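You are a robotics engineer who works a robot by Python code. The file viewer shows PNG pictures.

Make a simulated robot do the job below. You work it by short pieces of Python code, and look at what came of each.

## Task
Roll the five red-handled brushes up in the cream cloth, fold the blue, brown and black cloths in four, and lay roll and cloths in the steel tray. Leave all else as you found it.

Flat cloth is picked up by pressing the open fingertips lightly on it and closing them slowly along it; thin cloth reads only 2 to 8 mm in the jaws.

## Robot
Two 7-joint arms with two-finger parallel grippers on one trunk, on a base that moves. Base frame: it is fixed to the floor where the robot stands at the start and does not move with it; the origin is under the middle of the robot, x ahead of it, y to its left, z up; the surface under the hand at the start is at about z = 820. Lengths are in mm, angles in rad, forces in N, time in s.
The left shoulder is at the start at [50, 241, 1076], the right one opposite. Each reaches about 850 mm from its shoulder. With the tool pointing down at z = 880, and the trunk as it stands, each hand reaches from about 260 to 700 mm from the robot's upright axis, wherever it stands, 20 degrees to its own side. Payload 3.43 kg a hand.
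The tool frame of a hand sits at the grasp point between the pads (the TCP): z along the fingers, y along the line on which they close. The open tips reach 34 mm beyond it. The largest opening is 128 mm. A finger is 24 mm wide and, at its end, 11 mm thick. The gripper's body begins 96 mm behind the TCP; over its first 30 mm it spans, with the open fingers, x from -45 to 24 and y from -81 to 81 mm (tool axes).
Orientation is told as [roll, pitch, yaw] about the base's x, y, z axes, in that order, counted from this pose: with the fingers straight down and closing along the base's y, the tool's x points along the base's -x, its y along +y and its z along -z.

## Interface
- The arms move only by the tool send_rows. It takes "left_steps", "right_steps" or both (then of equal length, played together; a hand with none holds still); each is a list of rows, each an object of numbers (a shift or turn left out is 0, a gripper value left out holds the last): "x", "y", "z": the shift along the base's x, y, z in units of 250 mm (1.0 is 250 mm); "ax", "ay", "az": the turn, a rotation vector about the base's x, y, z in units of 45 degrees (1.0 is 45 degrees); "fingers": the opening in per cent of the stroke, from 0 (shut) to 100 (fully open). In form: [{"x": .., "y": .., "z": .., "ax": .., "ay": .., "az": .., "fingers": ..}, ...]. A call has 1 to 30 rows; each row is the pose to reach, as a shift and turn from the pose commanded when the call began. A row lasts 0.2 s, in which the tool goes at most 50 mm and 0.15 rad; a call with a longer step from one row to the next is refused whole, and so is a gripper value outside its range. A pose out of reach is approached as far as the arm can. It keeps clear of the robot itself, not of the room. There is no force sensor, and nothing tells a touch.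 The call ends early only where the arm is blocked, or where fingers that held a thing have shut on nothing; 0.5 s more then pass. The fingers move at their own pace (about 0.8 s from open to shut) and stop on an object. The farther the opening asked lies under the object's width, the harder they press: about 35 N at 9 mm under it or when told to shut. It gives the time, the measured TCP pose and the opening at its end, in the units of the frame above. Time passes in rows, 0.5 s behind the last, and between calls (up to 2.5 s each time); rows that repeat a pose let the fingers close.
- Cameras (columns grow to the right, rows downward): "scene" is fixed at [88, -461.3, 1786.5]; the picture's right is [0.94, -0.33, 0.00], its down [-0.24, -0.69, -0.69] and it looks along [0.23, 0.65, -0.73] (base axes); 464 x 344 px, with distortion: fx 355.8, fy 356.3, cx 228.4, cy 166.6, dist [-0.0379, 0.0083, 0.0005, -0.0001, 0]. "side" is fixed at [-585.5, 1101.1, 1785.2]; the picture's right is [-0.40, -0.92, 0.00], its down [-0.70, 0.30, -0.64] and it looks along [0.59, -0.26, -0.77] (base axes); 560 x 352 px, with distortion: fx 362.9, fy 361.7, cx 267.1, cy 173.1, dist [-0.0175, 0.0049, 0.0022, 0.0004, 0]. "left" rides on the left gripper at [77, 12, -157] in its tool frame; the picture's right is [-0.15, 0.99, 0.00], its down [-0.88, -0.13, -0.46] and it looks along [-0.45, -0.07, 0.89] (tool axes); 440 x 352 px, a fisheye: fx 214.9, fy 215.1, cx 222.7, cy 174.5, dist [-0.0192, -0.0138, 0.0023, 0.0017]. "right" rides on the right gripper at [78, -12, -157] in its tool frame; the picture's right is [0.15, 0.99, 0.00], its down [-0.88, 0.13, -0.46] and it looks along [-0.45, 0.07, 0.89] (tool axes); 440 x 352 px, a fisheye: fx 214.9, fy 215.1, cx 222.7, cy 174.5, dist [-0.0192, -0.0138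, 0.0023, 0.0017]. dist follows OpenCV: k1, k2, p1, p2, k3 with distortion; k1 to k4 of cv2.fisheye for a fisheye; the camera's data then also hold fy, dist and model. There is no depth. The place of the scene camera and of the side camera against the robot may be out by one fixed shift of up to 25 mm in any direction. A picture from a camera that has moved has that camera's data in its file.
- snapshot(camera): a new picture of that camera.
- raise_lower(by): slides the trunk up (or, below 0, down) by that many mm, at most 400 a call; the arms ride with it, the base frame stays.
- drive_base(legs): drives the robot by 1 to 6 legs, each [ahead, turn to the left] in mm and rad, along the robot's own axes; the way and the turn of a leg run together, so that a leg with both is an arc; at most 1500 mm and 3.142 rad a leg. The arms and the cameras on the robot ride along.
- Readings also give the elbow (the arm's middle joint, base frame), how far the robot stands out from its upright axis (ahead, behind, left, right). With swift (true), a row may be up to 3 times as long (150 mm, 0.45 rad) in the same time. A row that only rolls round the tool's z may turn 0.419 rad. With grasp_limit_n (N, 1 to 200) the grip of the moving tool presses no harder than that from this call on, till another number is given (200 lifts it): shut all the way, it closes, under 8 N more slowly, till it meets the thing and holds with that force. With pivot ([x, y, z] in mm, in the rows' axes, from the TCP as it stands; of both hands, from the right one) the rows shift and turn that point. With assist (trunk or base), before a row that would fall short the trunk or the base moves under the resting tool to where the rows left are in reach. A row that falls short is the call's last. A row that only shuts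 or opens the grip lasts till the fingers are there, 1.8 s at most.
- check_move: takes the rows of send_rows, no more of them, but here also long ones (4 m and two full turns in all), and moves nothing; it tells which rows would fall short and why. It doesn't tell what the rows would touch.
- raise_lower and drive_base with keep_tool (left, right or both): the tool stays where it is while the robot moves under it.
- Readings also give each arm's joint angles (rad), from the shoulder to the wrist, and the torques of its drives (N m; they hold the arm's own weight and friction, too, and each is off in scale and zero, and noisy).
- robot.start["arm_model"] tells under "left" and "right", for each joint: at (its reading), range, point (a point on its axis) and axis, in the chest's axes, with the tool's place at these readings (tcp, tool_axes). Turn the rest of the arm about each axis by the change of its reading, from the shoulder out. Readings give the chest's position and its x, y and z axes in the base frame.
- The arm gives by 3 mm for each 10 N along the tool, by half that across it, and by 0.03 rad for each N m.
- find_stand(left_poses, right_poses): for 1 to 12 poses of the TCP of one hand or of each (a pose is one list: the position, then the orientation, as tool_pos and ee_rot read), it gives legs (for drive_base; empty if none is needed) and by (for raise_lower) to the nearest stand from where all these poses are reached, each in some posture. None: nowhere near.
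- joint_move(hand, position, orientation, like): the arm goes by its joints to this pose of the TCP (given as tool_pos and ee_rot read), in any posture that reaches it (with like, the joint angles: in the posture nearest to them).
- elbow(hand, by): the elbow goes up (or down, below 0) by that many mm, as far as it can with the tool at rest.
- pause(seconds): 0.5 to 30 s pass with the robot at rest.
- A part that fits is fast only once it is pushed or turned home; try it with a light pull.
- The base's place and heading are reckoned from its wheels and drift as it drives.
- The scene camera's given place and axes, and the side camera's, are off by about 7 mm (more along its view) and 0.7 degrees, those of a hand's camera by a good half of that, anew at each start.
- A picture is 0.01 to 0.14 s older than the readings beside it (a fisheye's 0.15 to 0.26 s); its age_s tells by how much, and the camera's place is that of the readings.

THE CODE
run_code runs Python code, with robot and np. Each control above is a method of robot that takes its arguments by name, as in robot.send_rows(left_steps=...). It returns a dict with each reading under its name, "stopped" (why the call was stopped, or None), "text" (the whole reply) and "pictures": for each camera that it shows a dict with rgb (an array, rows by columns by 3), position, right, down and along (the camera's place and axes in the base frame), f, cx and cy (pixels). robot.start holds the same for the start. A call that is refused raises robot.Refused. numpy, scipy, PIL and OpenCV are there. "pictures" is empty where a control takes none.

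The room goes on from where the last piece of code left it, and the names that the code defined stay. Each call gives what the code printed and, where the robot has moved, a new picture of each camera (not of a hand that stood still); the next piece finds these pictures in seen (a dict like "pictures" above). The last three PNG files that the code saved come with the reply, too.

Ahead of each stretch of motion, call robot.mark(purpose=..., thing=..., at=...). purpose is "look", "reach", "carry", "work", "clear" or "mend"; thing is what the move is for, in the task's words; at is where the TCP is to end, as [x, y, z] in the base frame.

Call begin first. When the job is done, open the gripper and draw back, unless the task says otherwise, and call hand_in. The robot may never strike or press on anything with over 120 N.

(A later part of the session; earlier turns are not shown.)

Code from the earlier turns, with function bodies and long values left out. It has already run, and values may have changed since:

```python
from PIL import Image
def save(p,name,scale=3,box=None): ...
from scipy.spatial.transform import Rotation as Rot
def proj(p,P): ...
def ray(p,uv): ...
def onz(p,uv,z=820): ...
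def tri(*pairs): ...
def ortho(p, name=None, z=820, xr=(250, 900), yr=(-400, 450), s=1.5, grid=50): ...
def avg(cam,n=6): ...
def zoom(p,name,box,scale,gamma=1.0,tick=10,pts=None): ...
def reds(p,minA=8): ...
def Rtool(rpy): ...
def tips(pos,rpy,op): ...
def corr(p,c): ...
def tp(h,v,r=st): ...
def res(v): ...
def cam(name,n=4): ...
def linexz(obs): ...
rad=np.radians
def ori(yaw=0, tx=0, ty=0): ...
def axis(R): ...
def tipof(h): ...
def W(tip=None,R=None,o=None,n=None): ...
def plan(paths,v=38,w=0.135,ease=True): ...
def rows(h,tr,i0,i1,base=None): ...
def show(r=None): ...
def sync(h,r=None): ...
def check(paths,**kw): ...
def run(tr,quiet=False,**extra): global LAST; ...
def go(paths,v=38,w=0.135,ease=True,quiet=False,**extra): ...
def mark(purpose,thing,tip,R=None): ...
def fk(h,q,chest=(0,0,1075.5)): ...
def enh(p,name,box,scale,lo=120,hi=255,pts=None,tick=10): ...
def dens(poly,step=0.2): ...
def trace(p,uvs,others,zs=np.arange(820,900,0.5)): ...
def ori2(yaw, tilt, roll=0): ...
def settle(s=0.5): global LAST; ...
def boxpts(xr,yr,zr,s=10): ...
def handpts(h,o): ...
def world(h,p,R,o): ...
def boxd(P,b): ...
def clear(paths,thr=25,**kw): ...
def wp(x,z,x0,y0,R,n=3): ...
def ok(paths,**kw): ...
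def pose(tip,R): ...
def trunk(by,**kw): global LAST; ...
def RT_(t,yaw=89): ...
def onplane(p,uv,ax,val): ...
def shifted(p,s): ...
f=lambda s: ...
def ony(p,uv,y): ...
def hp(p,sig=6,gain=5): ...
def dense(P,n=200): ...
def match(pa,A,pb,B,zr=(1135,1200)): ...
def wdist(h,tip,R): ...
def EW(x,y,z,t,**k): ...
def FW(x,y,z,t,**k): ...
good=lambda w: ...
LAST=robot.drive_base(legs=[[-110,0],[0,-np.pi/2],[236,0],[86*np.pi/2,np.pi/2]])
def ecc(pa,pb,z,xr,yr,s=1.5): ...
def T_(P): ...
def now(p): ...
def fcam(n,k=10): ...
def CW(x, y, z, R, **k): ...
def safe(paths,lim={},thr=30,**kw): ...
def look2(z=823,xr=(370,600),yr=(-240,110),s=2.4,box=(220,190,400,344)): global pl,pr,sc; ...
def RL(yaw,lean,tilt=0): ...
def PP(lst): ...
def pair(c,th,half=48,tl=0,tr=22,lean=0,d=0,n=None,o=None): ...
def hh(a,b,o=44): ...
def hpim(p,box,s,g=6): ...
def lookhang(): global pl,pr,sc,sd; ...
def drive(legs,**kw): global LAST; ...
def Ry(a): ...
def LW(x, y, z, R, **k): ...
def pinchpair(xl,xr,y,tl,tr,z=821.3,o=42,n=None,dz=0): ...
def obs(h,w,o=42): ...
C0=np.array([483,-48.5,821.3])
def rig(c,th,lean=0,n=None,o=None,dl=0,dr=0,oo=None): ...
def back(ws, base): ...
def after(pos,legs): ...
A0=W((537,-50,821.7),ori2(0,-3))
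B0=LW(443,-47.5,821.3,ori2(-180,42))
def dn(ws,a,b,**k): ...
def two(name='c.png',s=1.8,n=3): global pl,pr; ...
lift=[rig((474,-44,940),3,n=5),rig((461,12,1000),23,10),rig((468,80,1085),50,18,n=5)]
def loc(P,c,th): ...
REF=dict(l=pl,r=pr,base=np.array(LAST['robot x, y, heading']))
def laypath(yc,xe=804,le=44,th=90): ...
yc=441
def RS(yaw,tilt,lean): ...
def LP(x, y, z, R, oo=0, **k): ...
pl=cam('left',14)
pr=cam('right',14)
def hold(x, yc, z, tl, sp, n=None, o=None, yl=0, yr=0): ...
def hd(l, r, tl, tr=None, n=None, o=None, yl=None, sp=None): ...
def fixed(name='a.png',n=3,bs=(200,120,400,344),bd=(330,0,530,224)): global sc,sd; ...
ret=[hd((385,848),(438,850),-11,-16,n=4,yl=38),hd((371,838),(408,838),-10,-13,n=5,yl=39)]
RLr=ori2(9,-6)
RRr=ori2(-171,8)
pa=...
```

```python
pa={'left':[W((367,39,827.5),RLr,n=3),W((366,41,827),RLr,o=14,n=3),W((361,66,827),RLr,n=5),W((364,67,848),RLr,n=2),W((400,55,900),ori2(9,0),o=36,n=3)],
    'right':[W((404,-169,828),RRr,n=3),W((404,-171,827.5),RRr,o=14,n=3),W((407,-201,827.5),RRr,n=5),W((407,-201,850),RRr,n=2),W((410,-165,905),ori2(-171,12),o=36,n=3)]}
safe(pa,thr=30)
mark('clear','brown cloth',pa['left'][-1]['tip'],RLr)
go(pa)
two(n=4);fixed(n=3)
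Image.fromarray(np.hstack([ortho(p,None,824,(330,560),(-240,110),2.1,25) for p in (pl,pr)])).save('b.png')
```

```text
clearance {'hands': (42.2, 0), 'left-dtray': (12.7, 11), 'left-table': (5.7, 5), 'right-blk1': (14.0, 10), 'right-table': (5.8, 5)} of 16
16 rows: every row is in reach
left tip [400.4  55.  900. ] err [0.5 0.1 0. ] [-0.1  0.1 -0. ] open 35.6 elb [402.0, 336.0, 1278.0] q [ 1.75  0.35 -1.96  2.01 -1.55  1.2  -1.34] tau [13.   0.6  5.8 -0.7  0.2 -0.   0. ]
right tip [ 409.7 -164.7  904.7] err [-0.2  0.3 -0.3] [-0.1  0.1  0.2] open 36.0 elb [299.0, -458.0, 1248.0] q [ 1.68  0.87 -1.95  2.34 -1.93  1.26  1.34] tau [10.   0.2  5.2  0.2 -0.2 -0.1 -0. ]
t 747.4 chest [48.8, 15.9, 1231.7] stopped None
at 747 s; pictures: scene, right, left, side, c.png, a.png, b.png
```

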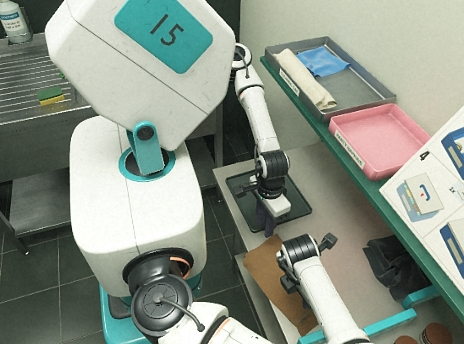

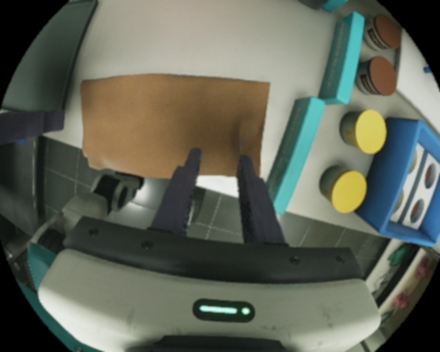

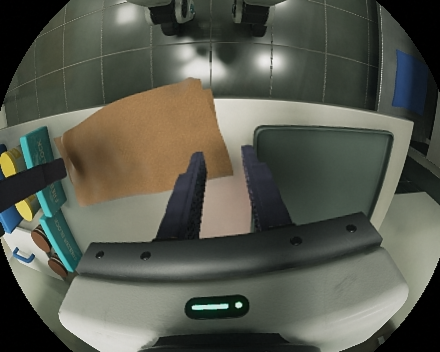

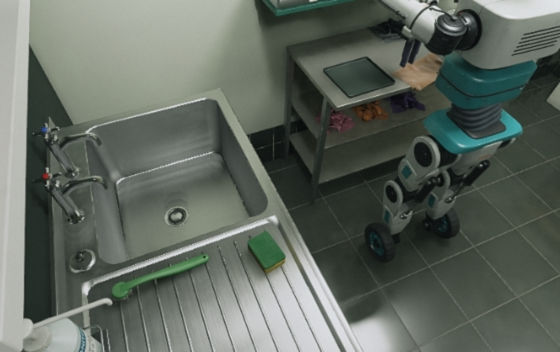

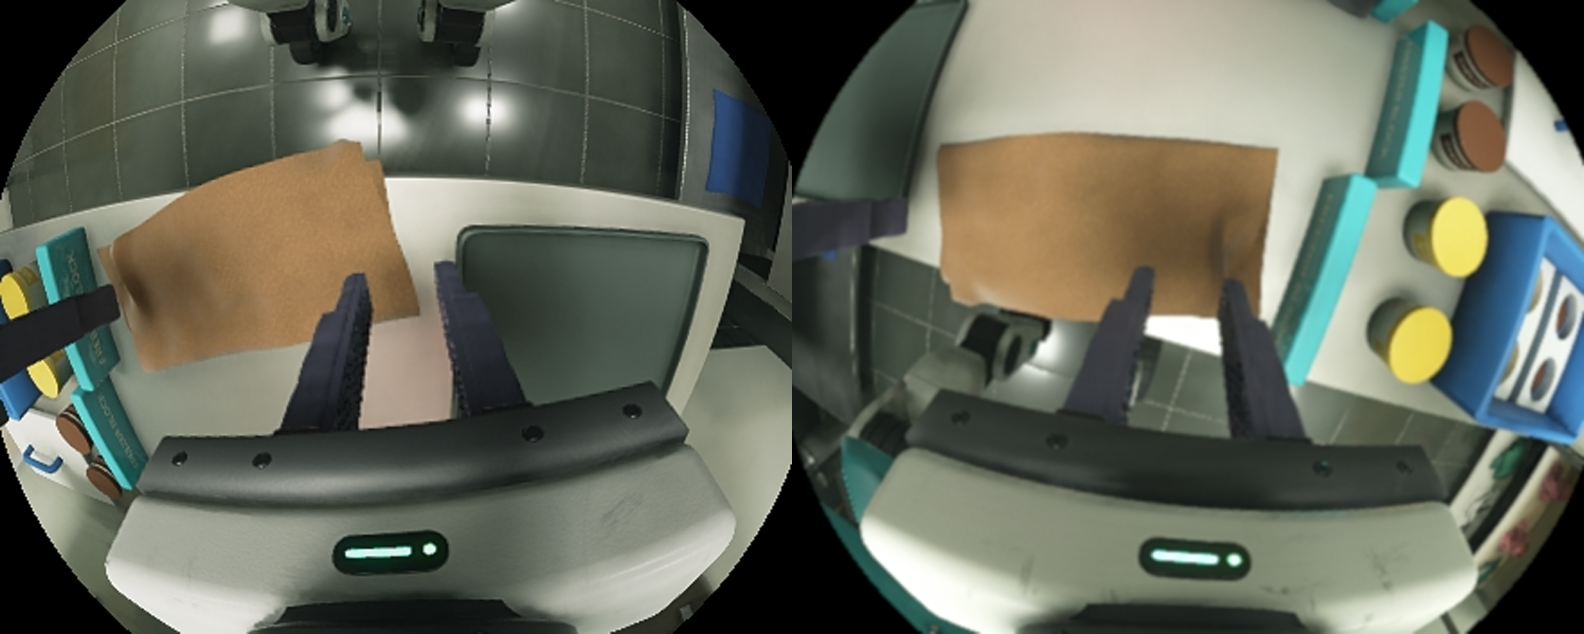

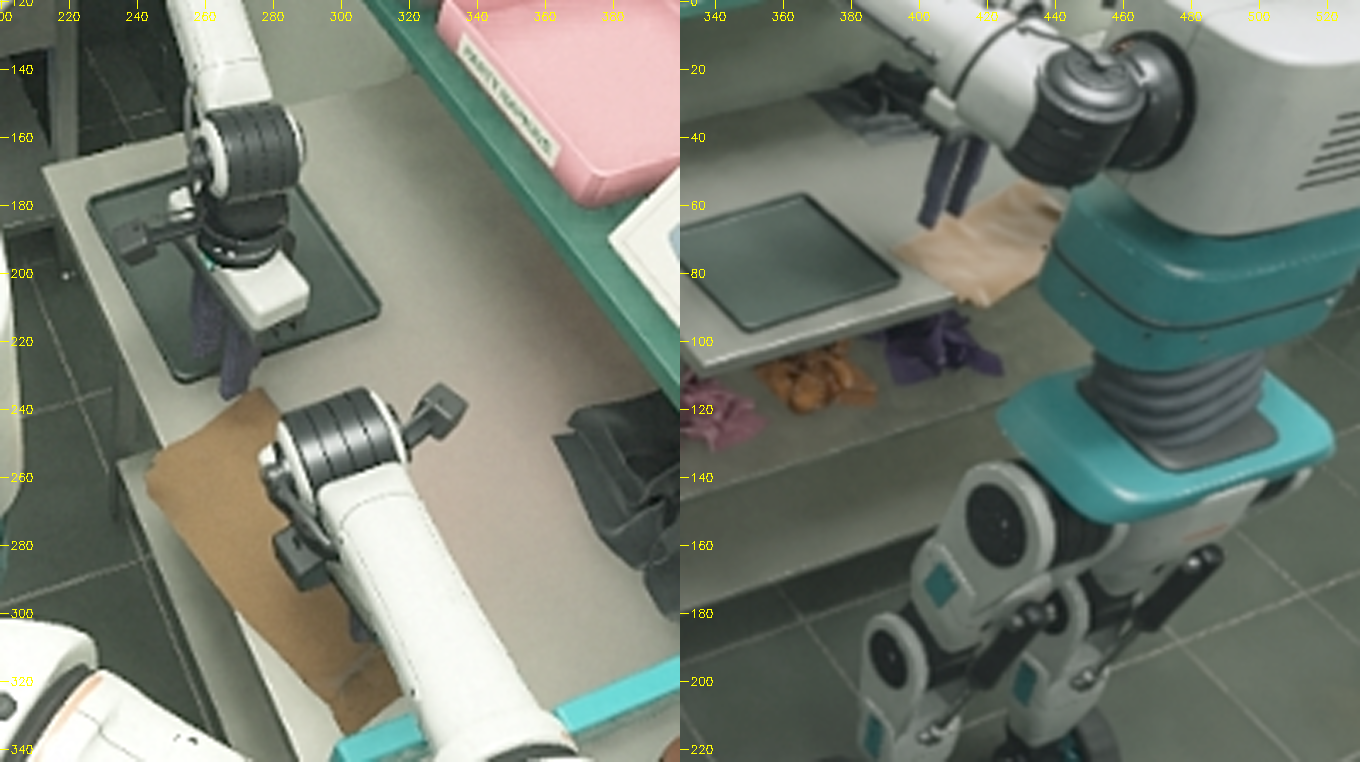

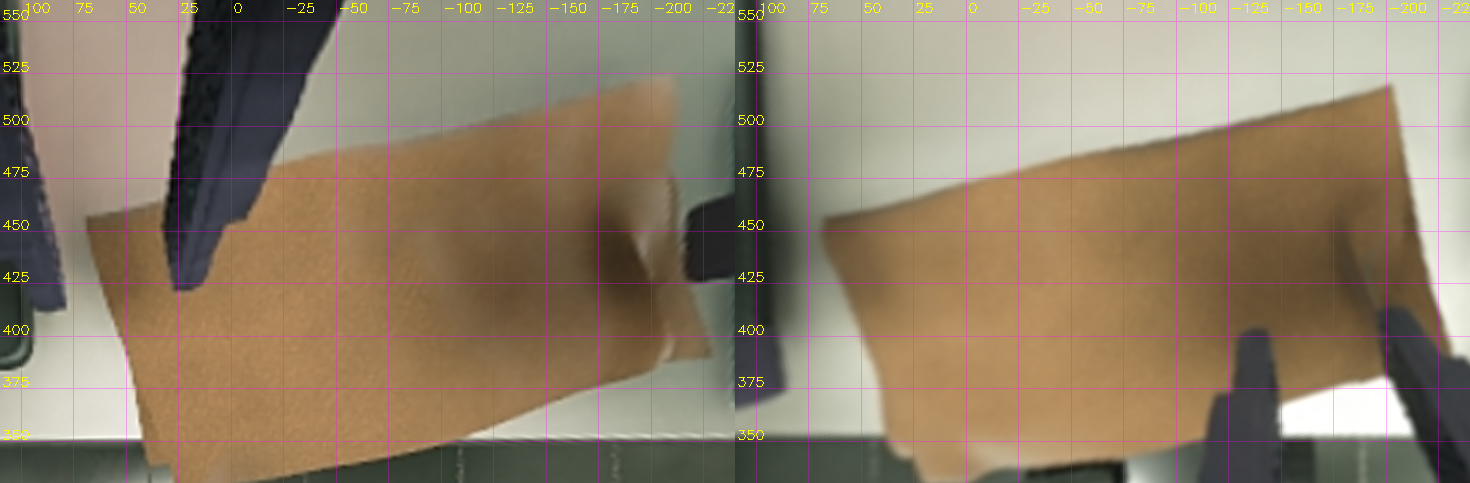

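```python
pl=cam('left',10);pr=cam('right',10);sc=fcam('scene',10)
a=hpim(pl,(45,110,125,215),5,6);b=hpim(pr,(205,70,285,175),5,8);c=hpim(sc,(285,290,325,344),9.73,6)
h=min(a.shape[0],b.shape[0],c.shape[0]);Image.fromarray(np.hstack([a[:h],b[:h]])).save('a.png')
a=hpim(pl,(160,65,250,185),4.4,6);Image.fromarray(np.hstack([a[:h],c[:h]])).save('b.png')
for u in ((232,175),(212,90),(200,80),(190,78)): print(onz(pl,u,823).round())
```

```text
[457.  68. 823.]
[341.  41. 823.]
[328.  27. 823.]
[325.  14. 823.]
at 747 s; pictures: a.png, b.png
```

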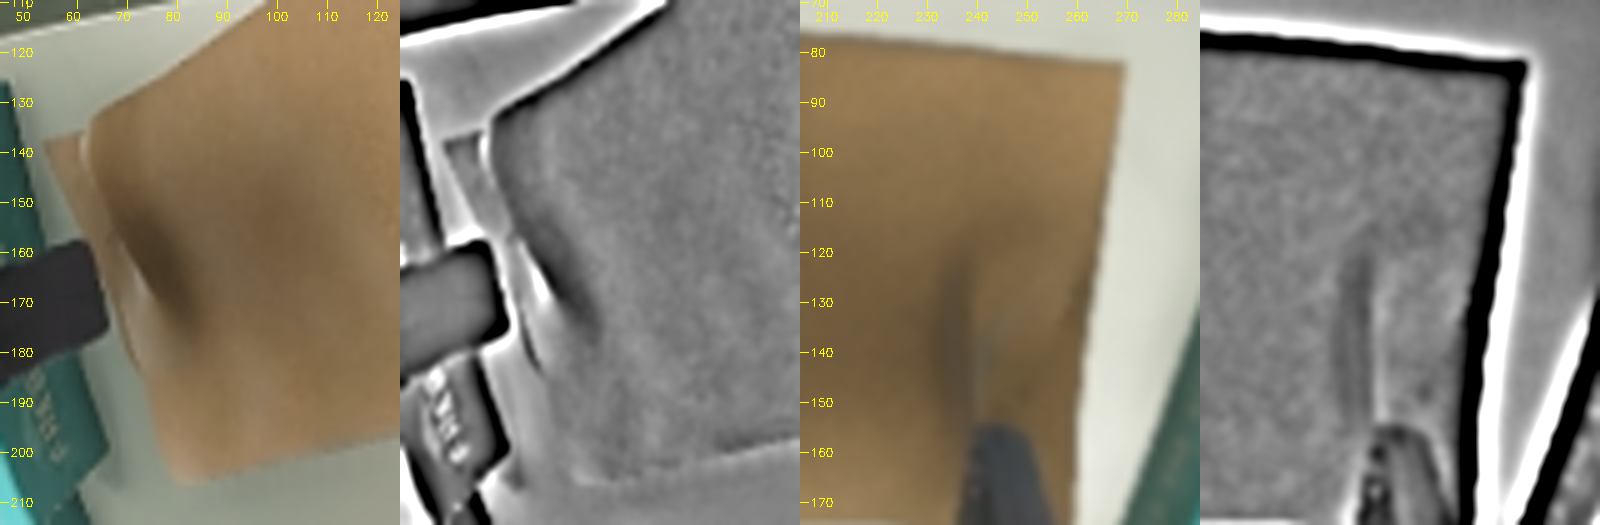

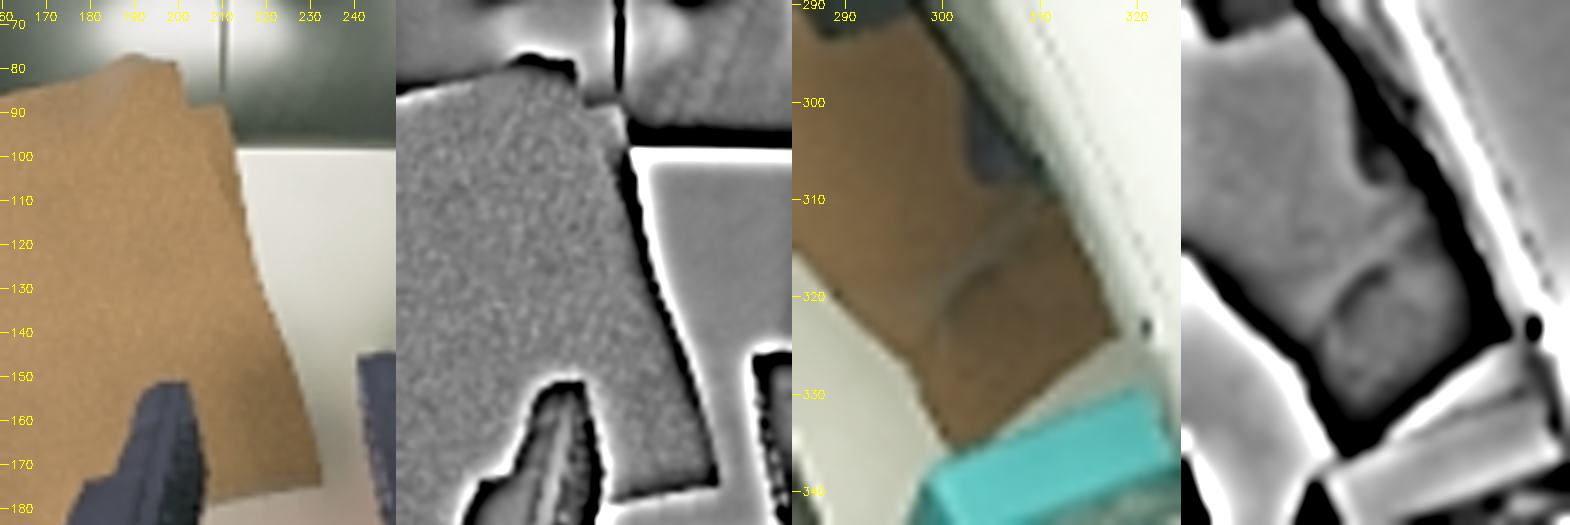

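```python
TH0=13.0;u=np.array([np.cos(rad(TH0)),np.sin(rad(TH0)),0]);F=np.array([488,-67.5,0])
def setpair(F,th0,dl,dr,tl,tr,zl=821.2,zr=820.4,wid=130):
    # F: middle of the fold edge; dl: left tip centre, dr: right contact, both measured from the fold
    global A0,B0,C0,TH0
    TH0=th0;u=np.array([np.cos(rad(th0)),np.sin(rad(th0)),0]);Q=Rot.from_euler('z',-rad(th0))
    C0=np.array(F,float)-wid/2*u;C0[2]=821.3
    a=W(np.array([wid/2-dl,0,zl-821.3+12*abs(np.sin(rad(tl)))])+C0,ori2(0,tl))
    b=LW(wid/2-dr,0,zr-821.3,ori2(-180,tr));b['tip']=b['tip']+C0
    A0,B0=a,b
for tl in (8,12,16):
    for tr in (28,31,34):
        setpair(F,13,18,108,tl,tr);a,b=rig(C0,13)
        a2,b2=rig(C0+[0,0,125],13)
        print(tl,tr,np.round(a['tip']),np.round(b['tip']),hh(a,b),obs('left',a),obs('right',b),obs('left',a2,0),obs('right',b2,0),wdist('left',a['tip'],a['R']),wdist('right',b2['tip'],b2['R']))
```

```text
8 28 [470. -72. 823.] [393. -89. 826.] 12.8 {'shelf': 41} {'chest': 40} {'shelf': 27} {'chest': 40} 531.0 213.0
8 31 [470. -72. 823.] [393. -89. 827.] 23.2 {'shelf': 41} {'chest': 28} {'shelf': 27} {'chest': 28} 531.0 202.0
8 34 [470. -72. 823.] [392. -90. 827.] 33.8 {'shelf': 41} {'chest': 16} {'shelf': 27} {'chest': 16} 531.0 193.0
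12 28 [470. -72. 824.] [393. -89. 826.] 25.8 {'shelf': 27} {'chest': 40} {'shelf': 16, 'pink': 35, 'card': 34} {'chest': 40} 543.0 213.0
12 31 [470. -72. 824.] [393. -89. 827.] 36.0 {'shelf': 27} {'chest': 28} {'shelf': 16, 'pink': 35, 'card': 34} {'chest': 28} 543.0 202.0
12 34 [470. -72. 824.] [392. -90. 827.] 46.3 {'shelf': 27} {'chest': 16} {'shelf': 16, 'pink': 35, 'card': 34} {'chest': 16} 543.0 193.0
16 28 [470. -72. 825.] [393. -89. 826.] 37.7 {'shelf': 15, 'pink': 38, 'card': 41} {'chest': 40} {'shelf': 11, 'pink': 17, 'card': 16} {'chest': 40} 556.0 213.0
16 31 [470. -72. 825.] [393. -89. 827.] 48.3 {'shelf': 15, 'pink': 38, 'card': 41} {'chest': 28} {'shelf': 11, 'pink': 17, 'card': 16} {'chest': 28} 556.0 202.0
16 34 [470. -72. 825.] [392. -90. 827.] 58.9 {'shelf': 15, 'pink': 38, 'card': 41} {'chest': 16} {'shelf': 11, 'pink': 17, 'card': 16} {'chest': 16} 556.0 193.0
at 747 s; pictures: none, as the robot has not moved
```

```python
setpair(F,13,18,108,11,28.5)
app=[(W((452,20,885),ori2(11,6),o=42),W((388,-140,885),ori2(-168,27),o=42)),rig(C0+[0,0,24],13,o=42),rig(C0,13,n=3)]
safe(PP(app),thr=40)
lift=[rig(C0+[0,12,35],13,o=0),rig(C0+[0,62,125],17,5),rig((440,50,1020),36,15),rig((462,100,1105),58,22),rig((496,130,1230),72,30),rig((556,140,1335),77,44),rig((620,150,1345),77,55)]
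clear(PP(app+lift),thr=40);check(PP(app+lift))
for w in lift: print([wdist(h,x['tip'],x['R']) for h,x in zip(('left','right'),w)])
yc=292
for LEG in ([[80,0.23]],[[90,0.2]]):
    bs=after(LAST['robot x, y, heading'],LEG);print(bs)
    lay=[rig((668,yc,1300),100,58),rig((680,yc,1268),100,56),rig((730,yc,1244),95,48),rig((768,yc,1215),90,40),rig((790,yc,1182),90,36),rig((799,yc,1160),90,35),rig((822,yc,1158),90,37)]
    for ws in lay:
        q=back(ws,bs);print([wdist(h,x['tip'],x['R']) for h,x in zip(('left','right'),q)],{k:v for k,v in obs('left',ws[0],14).items() if v<25},{k:v for k,v in obs('right',ws[1],14).items() if v<25})
    r=check(PP(app+lift+[back(ws,bs) for ws in lay]))
```

```text
clearance {'hands': (21.9, 5), 'left-shelf': (21.7, 6), 'left-table': (1.2, 9), 'right-chest': (37.7, 3), 'right-table': (0.4, 9)} of 10
10 rows: right hand would fall short: row 3, 4 (row 3: joint 4 at its end (1 is at the shoulder); short by 12.0 mm and 0.07 rad; another posture of the arm reaches the last pose; with assist the robot looks for a place from which the rows are in reach)
Traceback (most recent call last):
  File "code263", line 3, in <module>
    safe(PP(app),thr=40)
    ~~~~^^^^^^^^^^^^^^^^
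  File "code147", line 14, in safe
    ok(paths,**kw)
    ~~^^^^^^^^^^^^
  File "code53", line 3, in ok
    r=check(paths,**kw);assert r.get('every row is in reach') is not None or 'every row is in reach' in r['text']
                               ^^^^^^^^^^^^^^^^^^^^^^^^^^^^^^^^^^^^^^^^^^^^^^^^^^^^^^^^^^^^^^^^^^^^^^^^^^^^^^^^^^
AssertionError
at 747 s; pictures: scene, side
```

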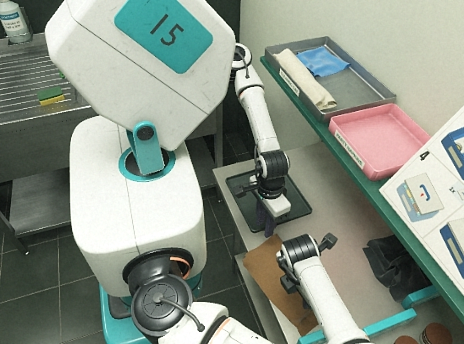

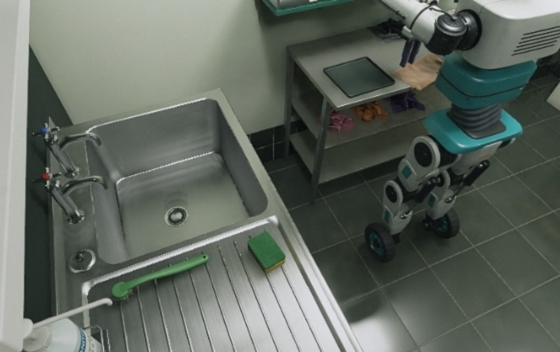

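```python
app=[(W((450,25,885),ori2(11,6),o=42),W((398,-115,866),ori2(-168,24),o=42)),rig(C0+[0,0,24],13,o=42),rig(C0,13,n=3)]
clear(PP(app),thr=40);check(PP(app))
lift=[rig(C0+[0,12,35],13,o=0),rig(C0+[0,62,125],17,5),rig((440,50,1020),36,15),rig((462,100,1105),58,22),rig((496,130,1230),72,30),rig((556,140,1335),77,44),rig((620,150,1345),77,55)]
clear(PP(app+lift),thr=40);check(PP(app+lift))
for w in lift: print([wdist(h,x['tip'],x['R']) for h,x in zip(('left','right'),w)])
yc=292
for LEG in ([[80,0.23]],[[90,0.2]]):
    bs=after(LAST['robot x, y, heading'],LEG);print(bs)
    lay=[rig((668,yc,1300),100,58),rig((680,yc,1268),100,56),rig((730,yc,1244),95,48),rig((768,yc,1215),90,40),rig((790,yc,1182),90,36),rig((799,yc,1160),90,35),rig((822,yc,1158),90,37)]
    for ws in lay:
        q=back(ws,bs);print([wdist(h,x['tip'],x['R']) for h,x in zip(('left','right'),q)],{k:v for k,v in obs('left',ws[0],14).items() if v<25},{k:v for k,v in obs('right',ws[1],14).items() if v<25})
    r=check(PP(app+lift+[back(ws,bs) for ws in lay]))
```

```text
clearance {'hands': (17.6, 5), 'left-shelf': (21.7, 6), 'left-table': (1.2, 9), 'right-chest': (37.8, 9), 'right-table': (0.4, 9)} of 10
10 rows: every row is in reach
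clearance {'hands': (17.6, 5), 'left-shelf': (19.5, 15), 'left-pink': (34.1, 17), 'left-table': (1.2, 9), 'right-chest': (34.6, 16), 'right-table': (0.4, 9)} of 36
36 rows: every row is in reach
[525.0, 251.0]
[465.0, 253.0]
[387.0, 295.0]
[346.0, 331.0]
[373.0, 398.0]
[416.0, 456.0]
[421.0, 472.0]
[130.91490495  25.41543016   0.203     ]
[373.0, 448.0] {} {}
[375.0, 449.0] {} {}
[450.0, 497.0] {} {}
[517.0, 538.0] {} {}
[544.0, 558.0] {} {}
[550.0, 562.0] {'shelf': 5, 'tb': 24, 'floor': 5} {'shelf': 4, 'pink': 5, 'tb': 24, 'tr': 16, 'floor': 4}
[563.0, 574.0] {'shelf': 2, 'wall': 9, 'tb': 2, 'floor': 2, 'roll': 21} {'shelf': 1, 'pink': 0, 'wall': 8, 'tb': 1, 'tr': 10, 'floor': 1}
48 rows: every row is in reach
[141.01077575  24.95323149   0.173     ]
[360.0, 449.0] {} {}
[360.0, 449.0] {} {}
[435.0, 497.0] {} {}
[502.0, 538.0] {} {}
[528.0, 557.0] {} {}
[534.0, 562.0] {'shelf': 5, 'tb': 24, 'floor': 5} {'shelf': 4, 'pink': 5, 'tb': 24, 'tr': 16, 'floor': 4}
[546.0, 573.0] {'shelf': 2, 'wall': 9, 'tb': 2, 'floor': 2, 'roll': 21} {'shelf': 1, 'pink': 0, 'wall': 8, 'tb': 1, 'tr': 10, 'floor': 1}
48 rows: every row is in reach
at 747 s; pictures: scene, side
```

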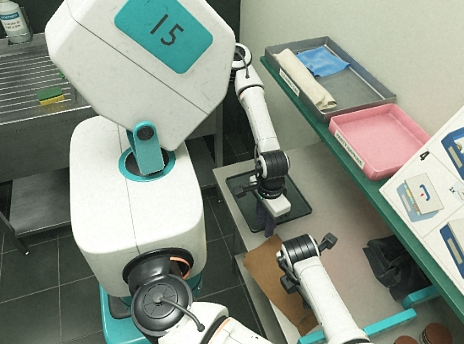

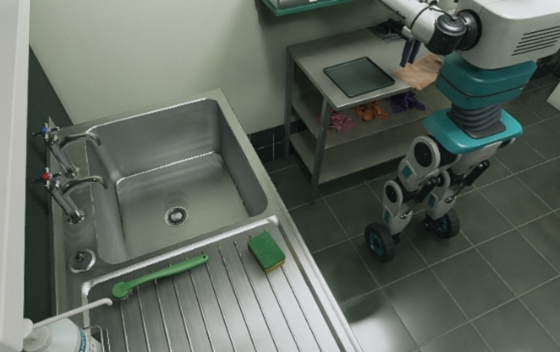

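```python
mark('reach','brown cloth',app[-1][0]['tip'],app[-1][0]['R'])
safe(PP(app),thr=30)
go(PP(app))
two(n=4)
Image.fromarray(np.hstack([ortho(p,None,824,(330,560),(-240,110),2.1,25) for p in (pl,pr)])).save('b.png')
```

```text
clearance {'hands': (17.6, 5), 'left-shelf': (21.7, 6), 'left-table': (1.2, 9), 'right-table': (0.4, 9)} of 10
10 rows: every row is in reach
left tip [470.6 -70.9 824.4] err [0.2 0.8 0.9] [-0.3  0.  -0.1] open 41.8 elb [409.0, 202.0, 1189.0] q [ 1.45 -0.08 -1.9   1.11 -1.33  1.25 -1.75] tau [14.6 -1.5  4.7 -0.8  0.2 -0.2  0.1]
right tip [393.8 -88.4 828.1] err [0.6 1.1 1.9] [-0.  -0.4 -0.1] open 42.0 elb [346.0, -391.0, 1161.0] q [ 1.34  0.58 -2.11  2.37 -2.71  1.37  1.81] tau [ 8.   0.6  3.   2.2  0.  -0.3 -0. ]
t 749.6 chest [48.4, 16.0, 1231.6] stopped None
at 750 s; pictures: scene, right, left, side, c.png, b.png
```

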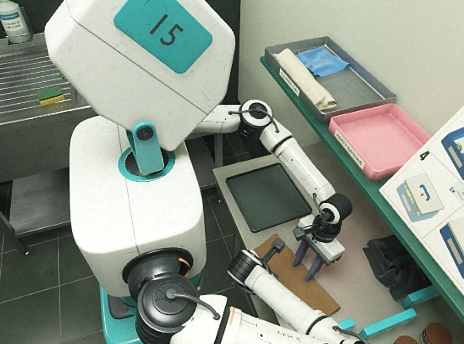

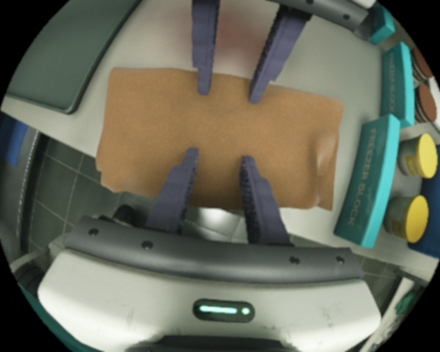

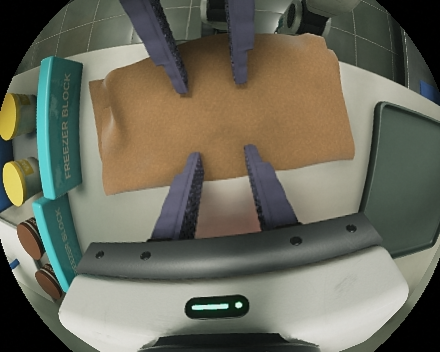

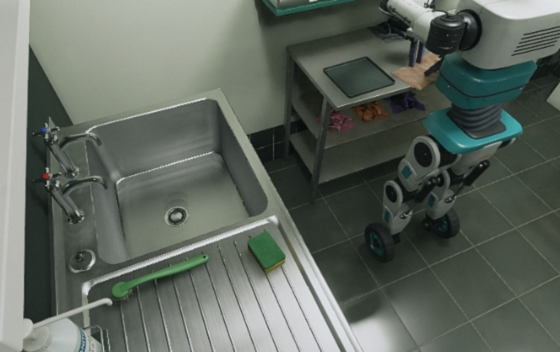

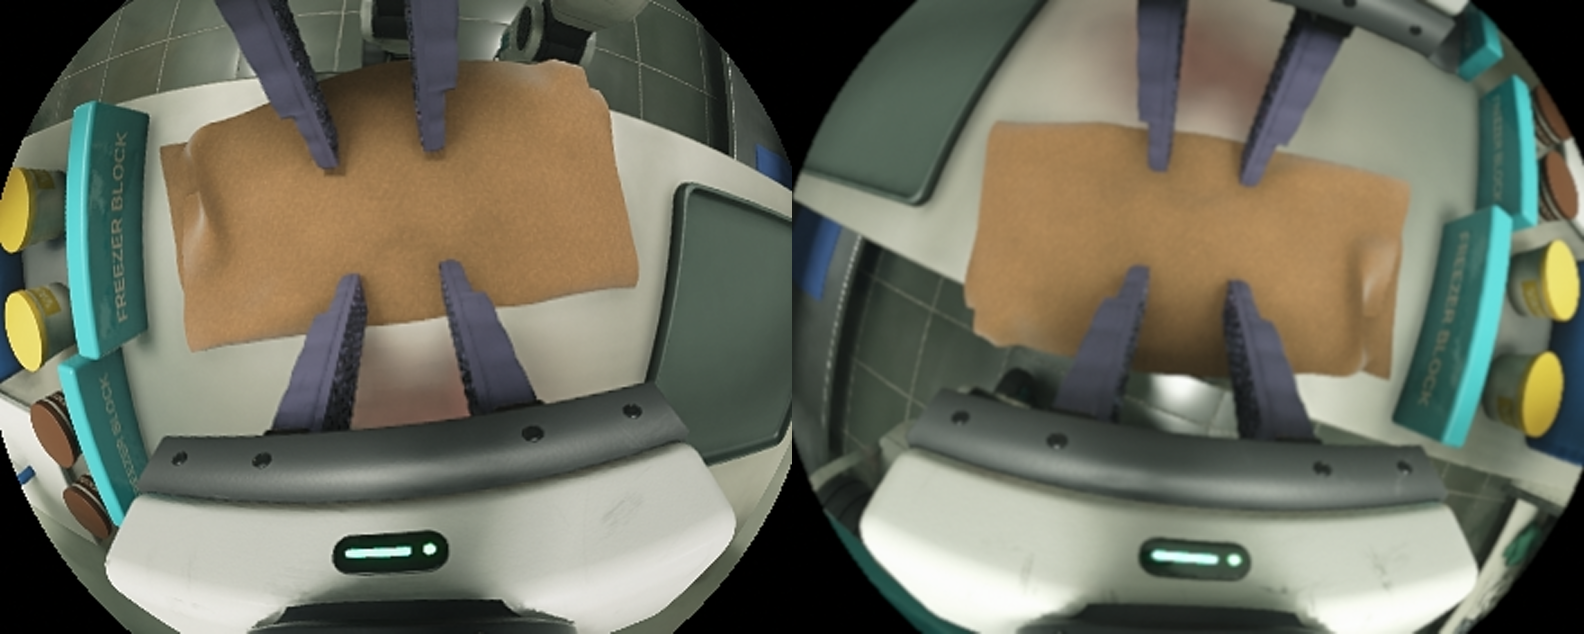

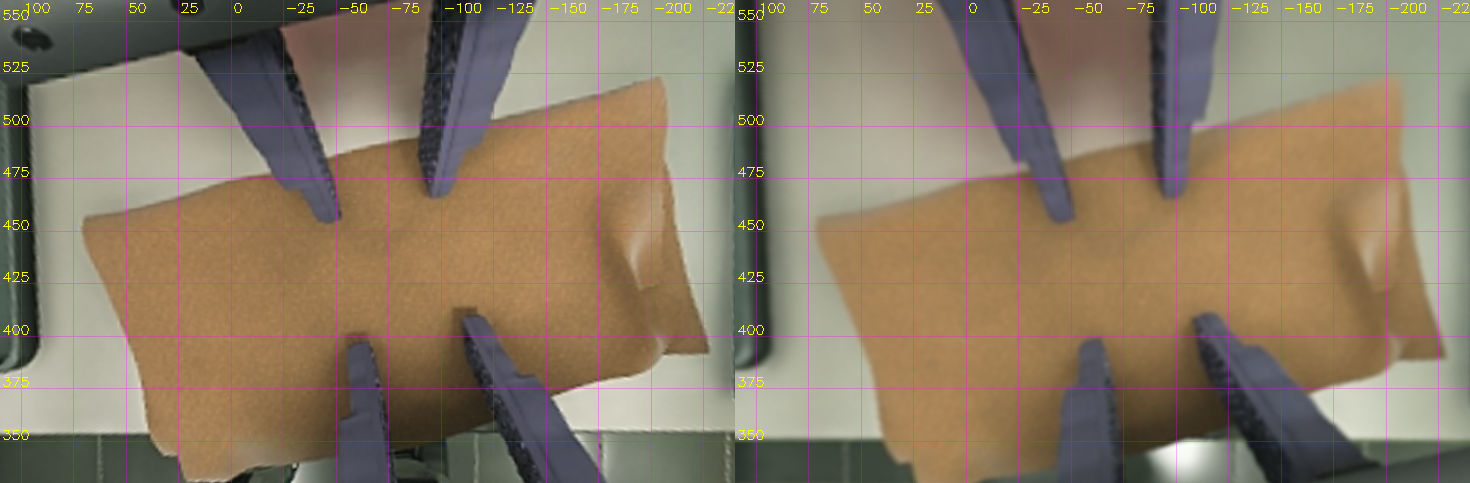

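```python
mark('work','brown cloth',app[-1][0]['tip'],app[-1][0]['R'])
p0=rig(C0,13)
seq=[dn(p0,0.7,0.2,o=41,n=1),dn(p0,0.7,0.2,o=0,n=9),dn(p0,0.7,0.2,o=0,n=2),rig(C0+[0,10,35],13,o=0,n=4)]
safe(PP(seq),thr=20)
go(PP(seq),ease=False)
two(n=2)
```

```text
clearance {'hands': (24.2, 14), 'left-table': (0.5, 0), 'right-table': (0.2, 11)} of 16
16 rows: every row is in reach
left tip [470.9 -60.9 858.2] err [ 0.4  0.7 -0.3] [ 0.  -0.1  0.2] open 2.3 elb [413.0, 218.0, 1210.0] q [ 1.52 -0.03 -1.87  1.2  -1.31  1.29 -1.71] tau [16.7 -0.6  5.8 -1.3  0.1  0.1  0. ]
right tip [393.3 -78.5 861.2] err [0.2 0.9 0.1] [-0.1 -0.1  0.2] open 2.2 elb [356.0, -382.0, 1183.0] q [ 1.42  0.56 -2.05  2.43 -2.59  1.42  1.81] tau [10.  -0.2  4.6  2.7 -0.2  0.2  0. ]
t 764.9 chest [48.9, 16.2, 1232.3] stopped None
at 765 s; pictures: scene, right, left, side, c.png
```

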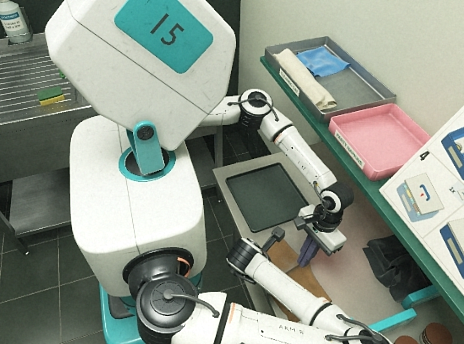

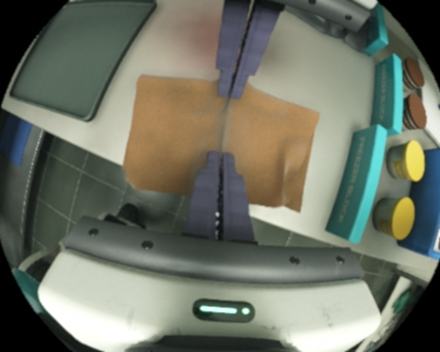

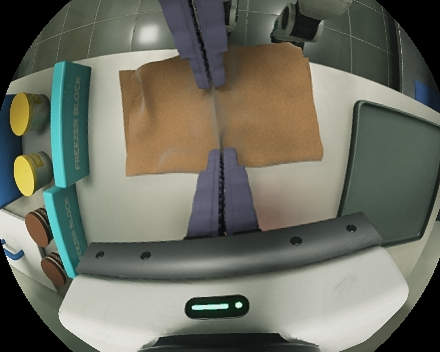

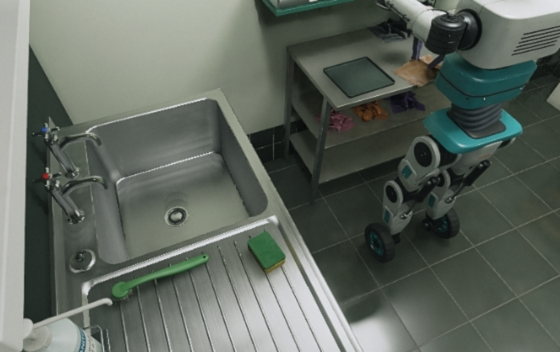

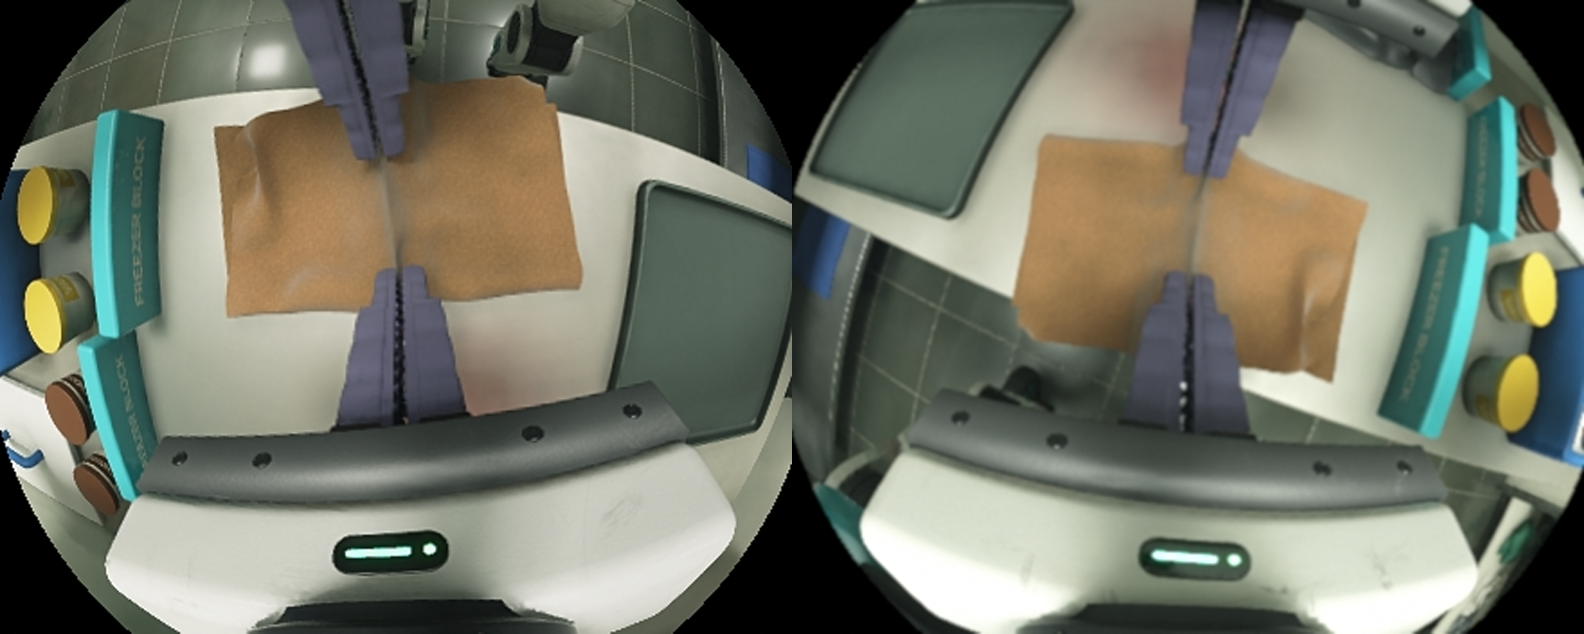

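```python
lift=[rig(C0+[0,62,125],17,5,n=5),rig((440,50,1020),36,15),rig((462,100,1105),58,22),rig((498,130,1230),74,31),rig((558,148,1335),80,46),rig((618,160,1345),82,58,n=3)]
mark('carry','brown cloth',lift[-1][0]['tip'],lift[-1][0]['R'])
safe(PP(lift),thr=40)
go(PP(lift));settle(0.8)
two(n=3)
sc=fcam('scene',4);zoom(sc,'a.png',(260,0,420,150),6,0.8,20)
PRE=dict(l=pl,r=pr,s=sc,base=np.array(LAST['robot x, y, heading']))
```

```text
clearance {'hands': (23.9, 2), 'left-shelf': (19.5, 4), 'left-pink': (34.1, 6), 'right-chest': (34.6, 5)} of 26
26 rows: every row is in reach
left tip [ 623.1  206.7 1345.9] err [ 0.3 -0.1 -0.3] [ 0.1 -0.2 -0.2] open 2.2 elb [248.0, 506.0, 1350.0] q [ 2.3   1.02 -1.6   1.87 -1.59  1.14 -0.83] tau [10.8 -3.7  5.9 -3.  -0.6 -0.7  0.1]
right tip [ 609.3  129.3 1347. ] err [-0.1  0.8 -0.5] [-0.2 -0.   0.2] open 2.2 elb [357.0, -258.0, 1391.0] q [ 2.1   0.14 -1.38  1.56 -1.99  1.27 -0.18] tau [12.7  3.1  6.4 -2.7 -0.7 -0.3  0. ]
t 770.7 chest [48.8, 15.9, 1232.3] stopped None
at 773 s; pictures: scene, right, left, side, c.png, a.png
```

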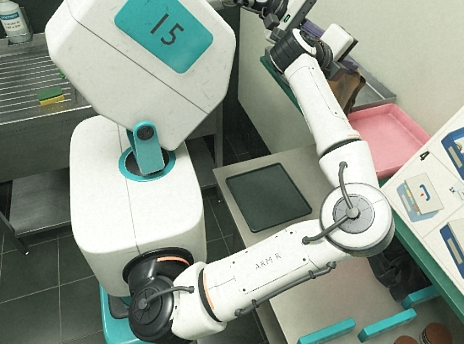

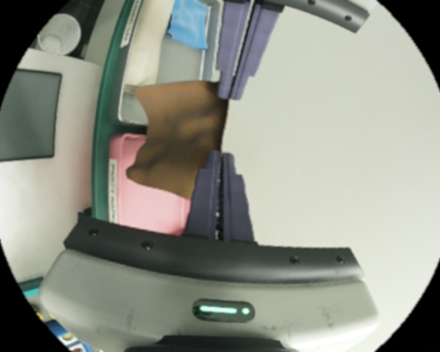

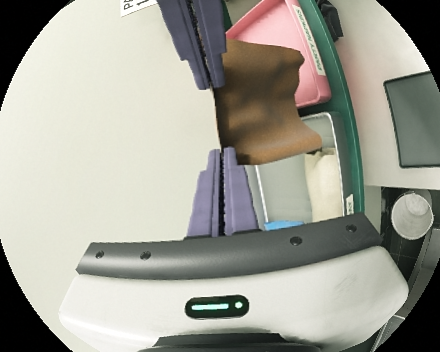

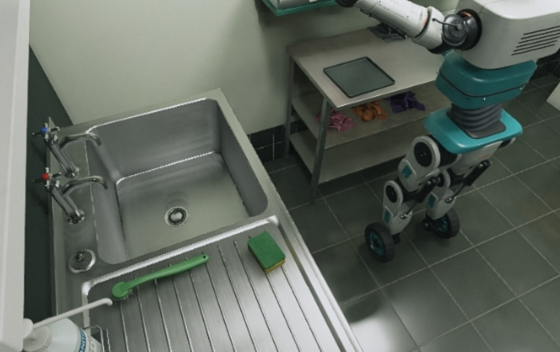

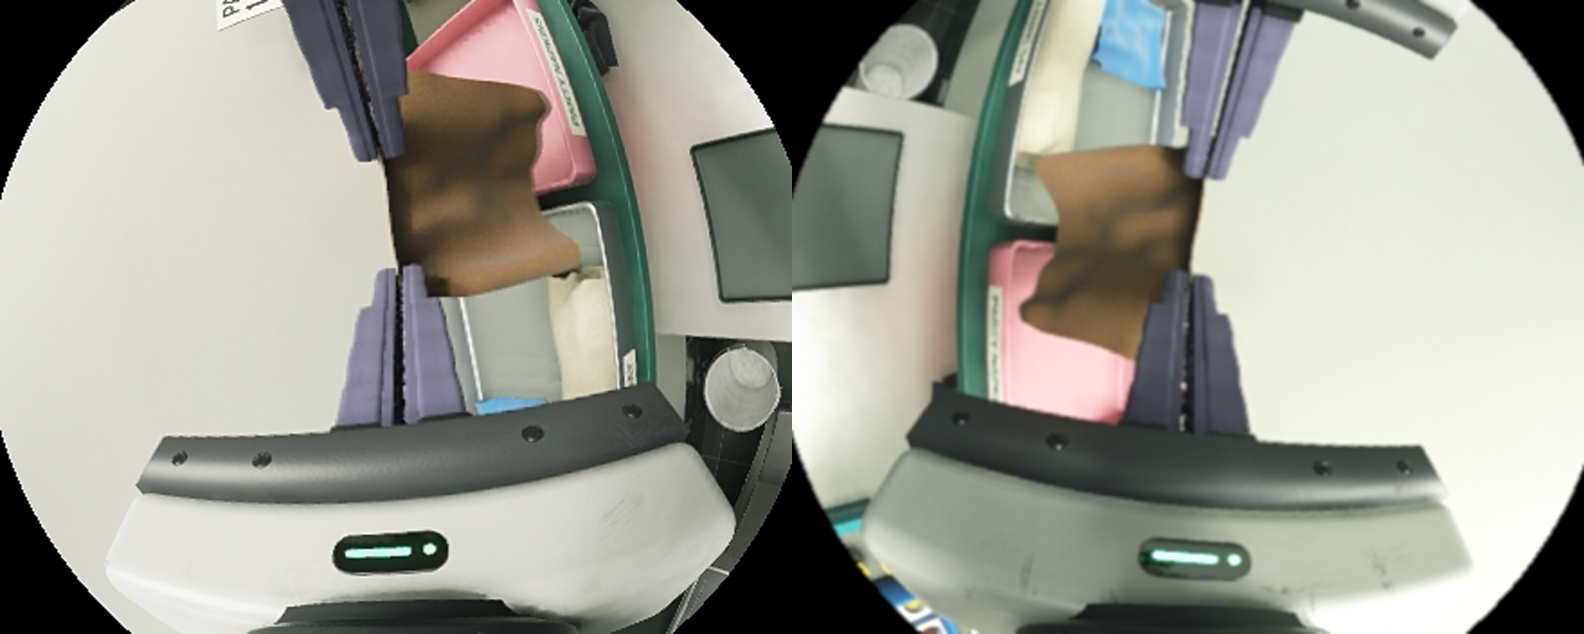

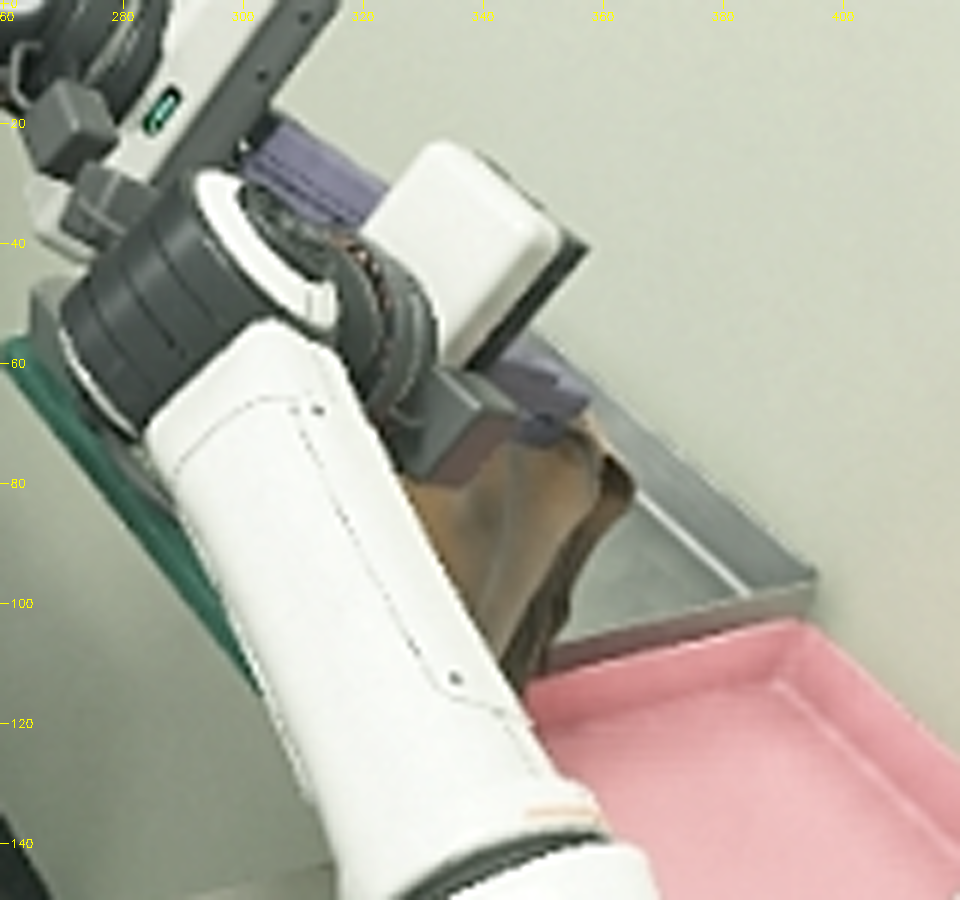

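```python
for a,b in (((322,143),(135,89)),((303,54),(127,174))):
    X,e=tri((pl,a),(pr,b));print(X,e,loc(X,[618,160,1345],82))
LEG=[[86,0.21]]
b0=np.array(LAST['robot x, y, heading']);bs=after(b0,LEG);Rz=Rot.from_euler('z',bs[2]-b0[2])
at=Rz.apply(np.array(LAST['left_tool_pos'])-[b0[0],b0[1],0])+[bs[0],bs[1],0];print(at)
robot.mark(purpose='carry',thing='brown cloth',at=[float(x) for x in at])
drive(LEG);show()
two(n=3)
sc=fcam('scene',4);zoom(sc,'a.png',(260,0,420,150),6,0.8,20)
a=np.hstack([ortho(p,None,838,(400,640),(150,420),1.4,50) for p in (REF['l'],REF['r'],pl,pr)])
b=np.hstack([ortho(p,None,1180,(560,860),(120,390),1.4,50) for p in (PRE['l'],PRE['r'],pl,pr)])
Image.fromarray(np.vstack([a,b])).save('b.png')
```

```text
[ 589.   213.5 1229.2] [0.3, 0.3] [  49.   36. -116.]
[ 579.6  107.6 1239.1] [1.7, 1.7] [ -57.   31. -106.]
[ 628.02095677  332.91140263 1363.3       ]
None [135.6, 20.5, 0.186] [136.2, 21.9, 1232.3]
left tip [ 655.7  330.8 1345.9] err [0. 0. 0.] [0. 0. 0.] open 2.2 elb [226.0, 542.0, 1351.0] q [ 2.3   1.02 -1.6   1.87 -1.59  1.15 -0.82] tau [10.9 -3.6  5.7 -3.4 -0.7 -0.6  0.1]
right tip [ 660.   252.1 1347. ] err [0. 0. 0.] [0. 0. 0.] open 2.2 elb [496.0, -180.0, 1391.0] q [ 2.1   0.14 -1.38  1.56 -1.99  1.27 -0.18] tau [13.4  2.6  6.  -3.  -0.8 -0.2  0. ]
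t 775.0 chest [136.2, 21.9, 1232.3] stopped None
at 776 s; pictures: scene, right, left, side, c.png, a.png, b.png
```

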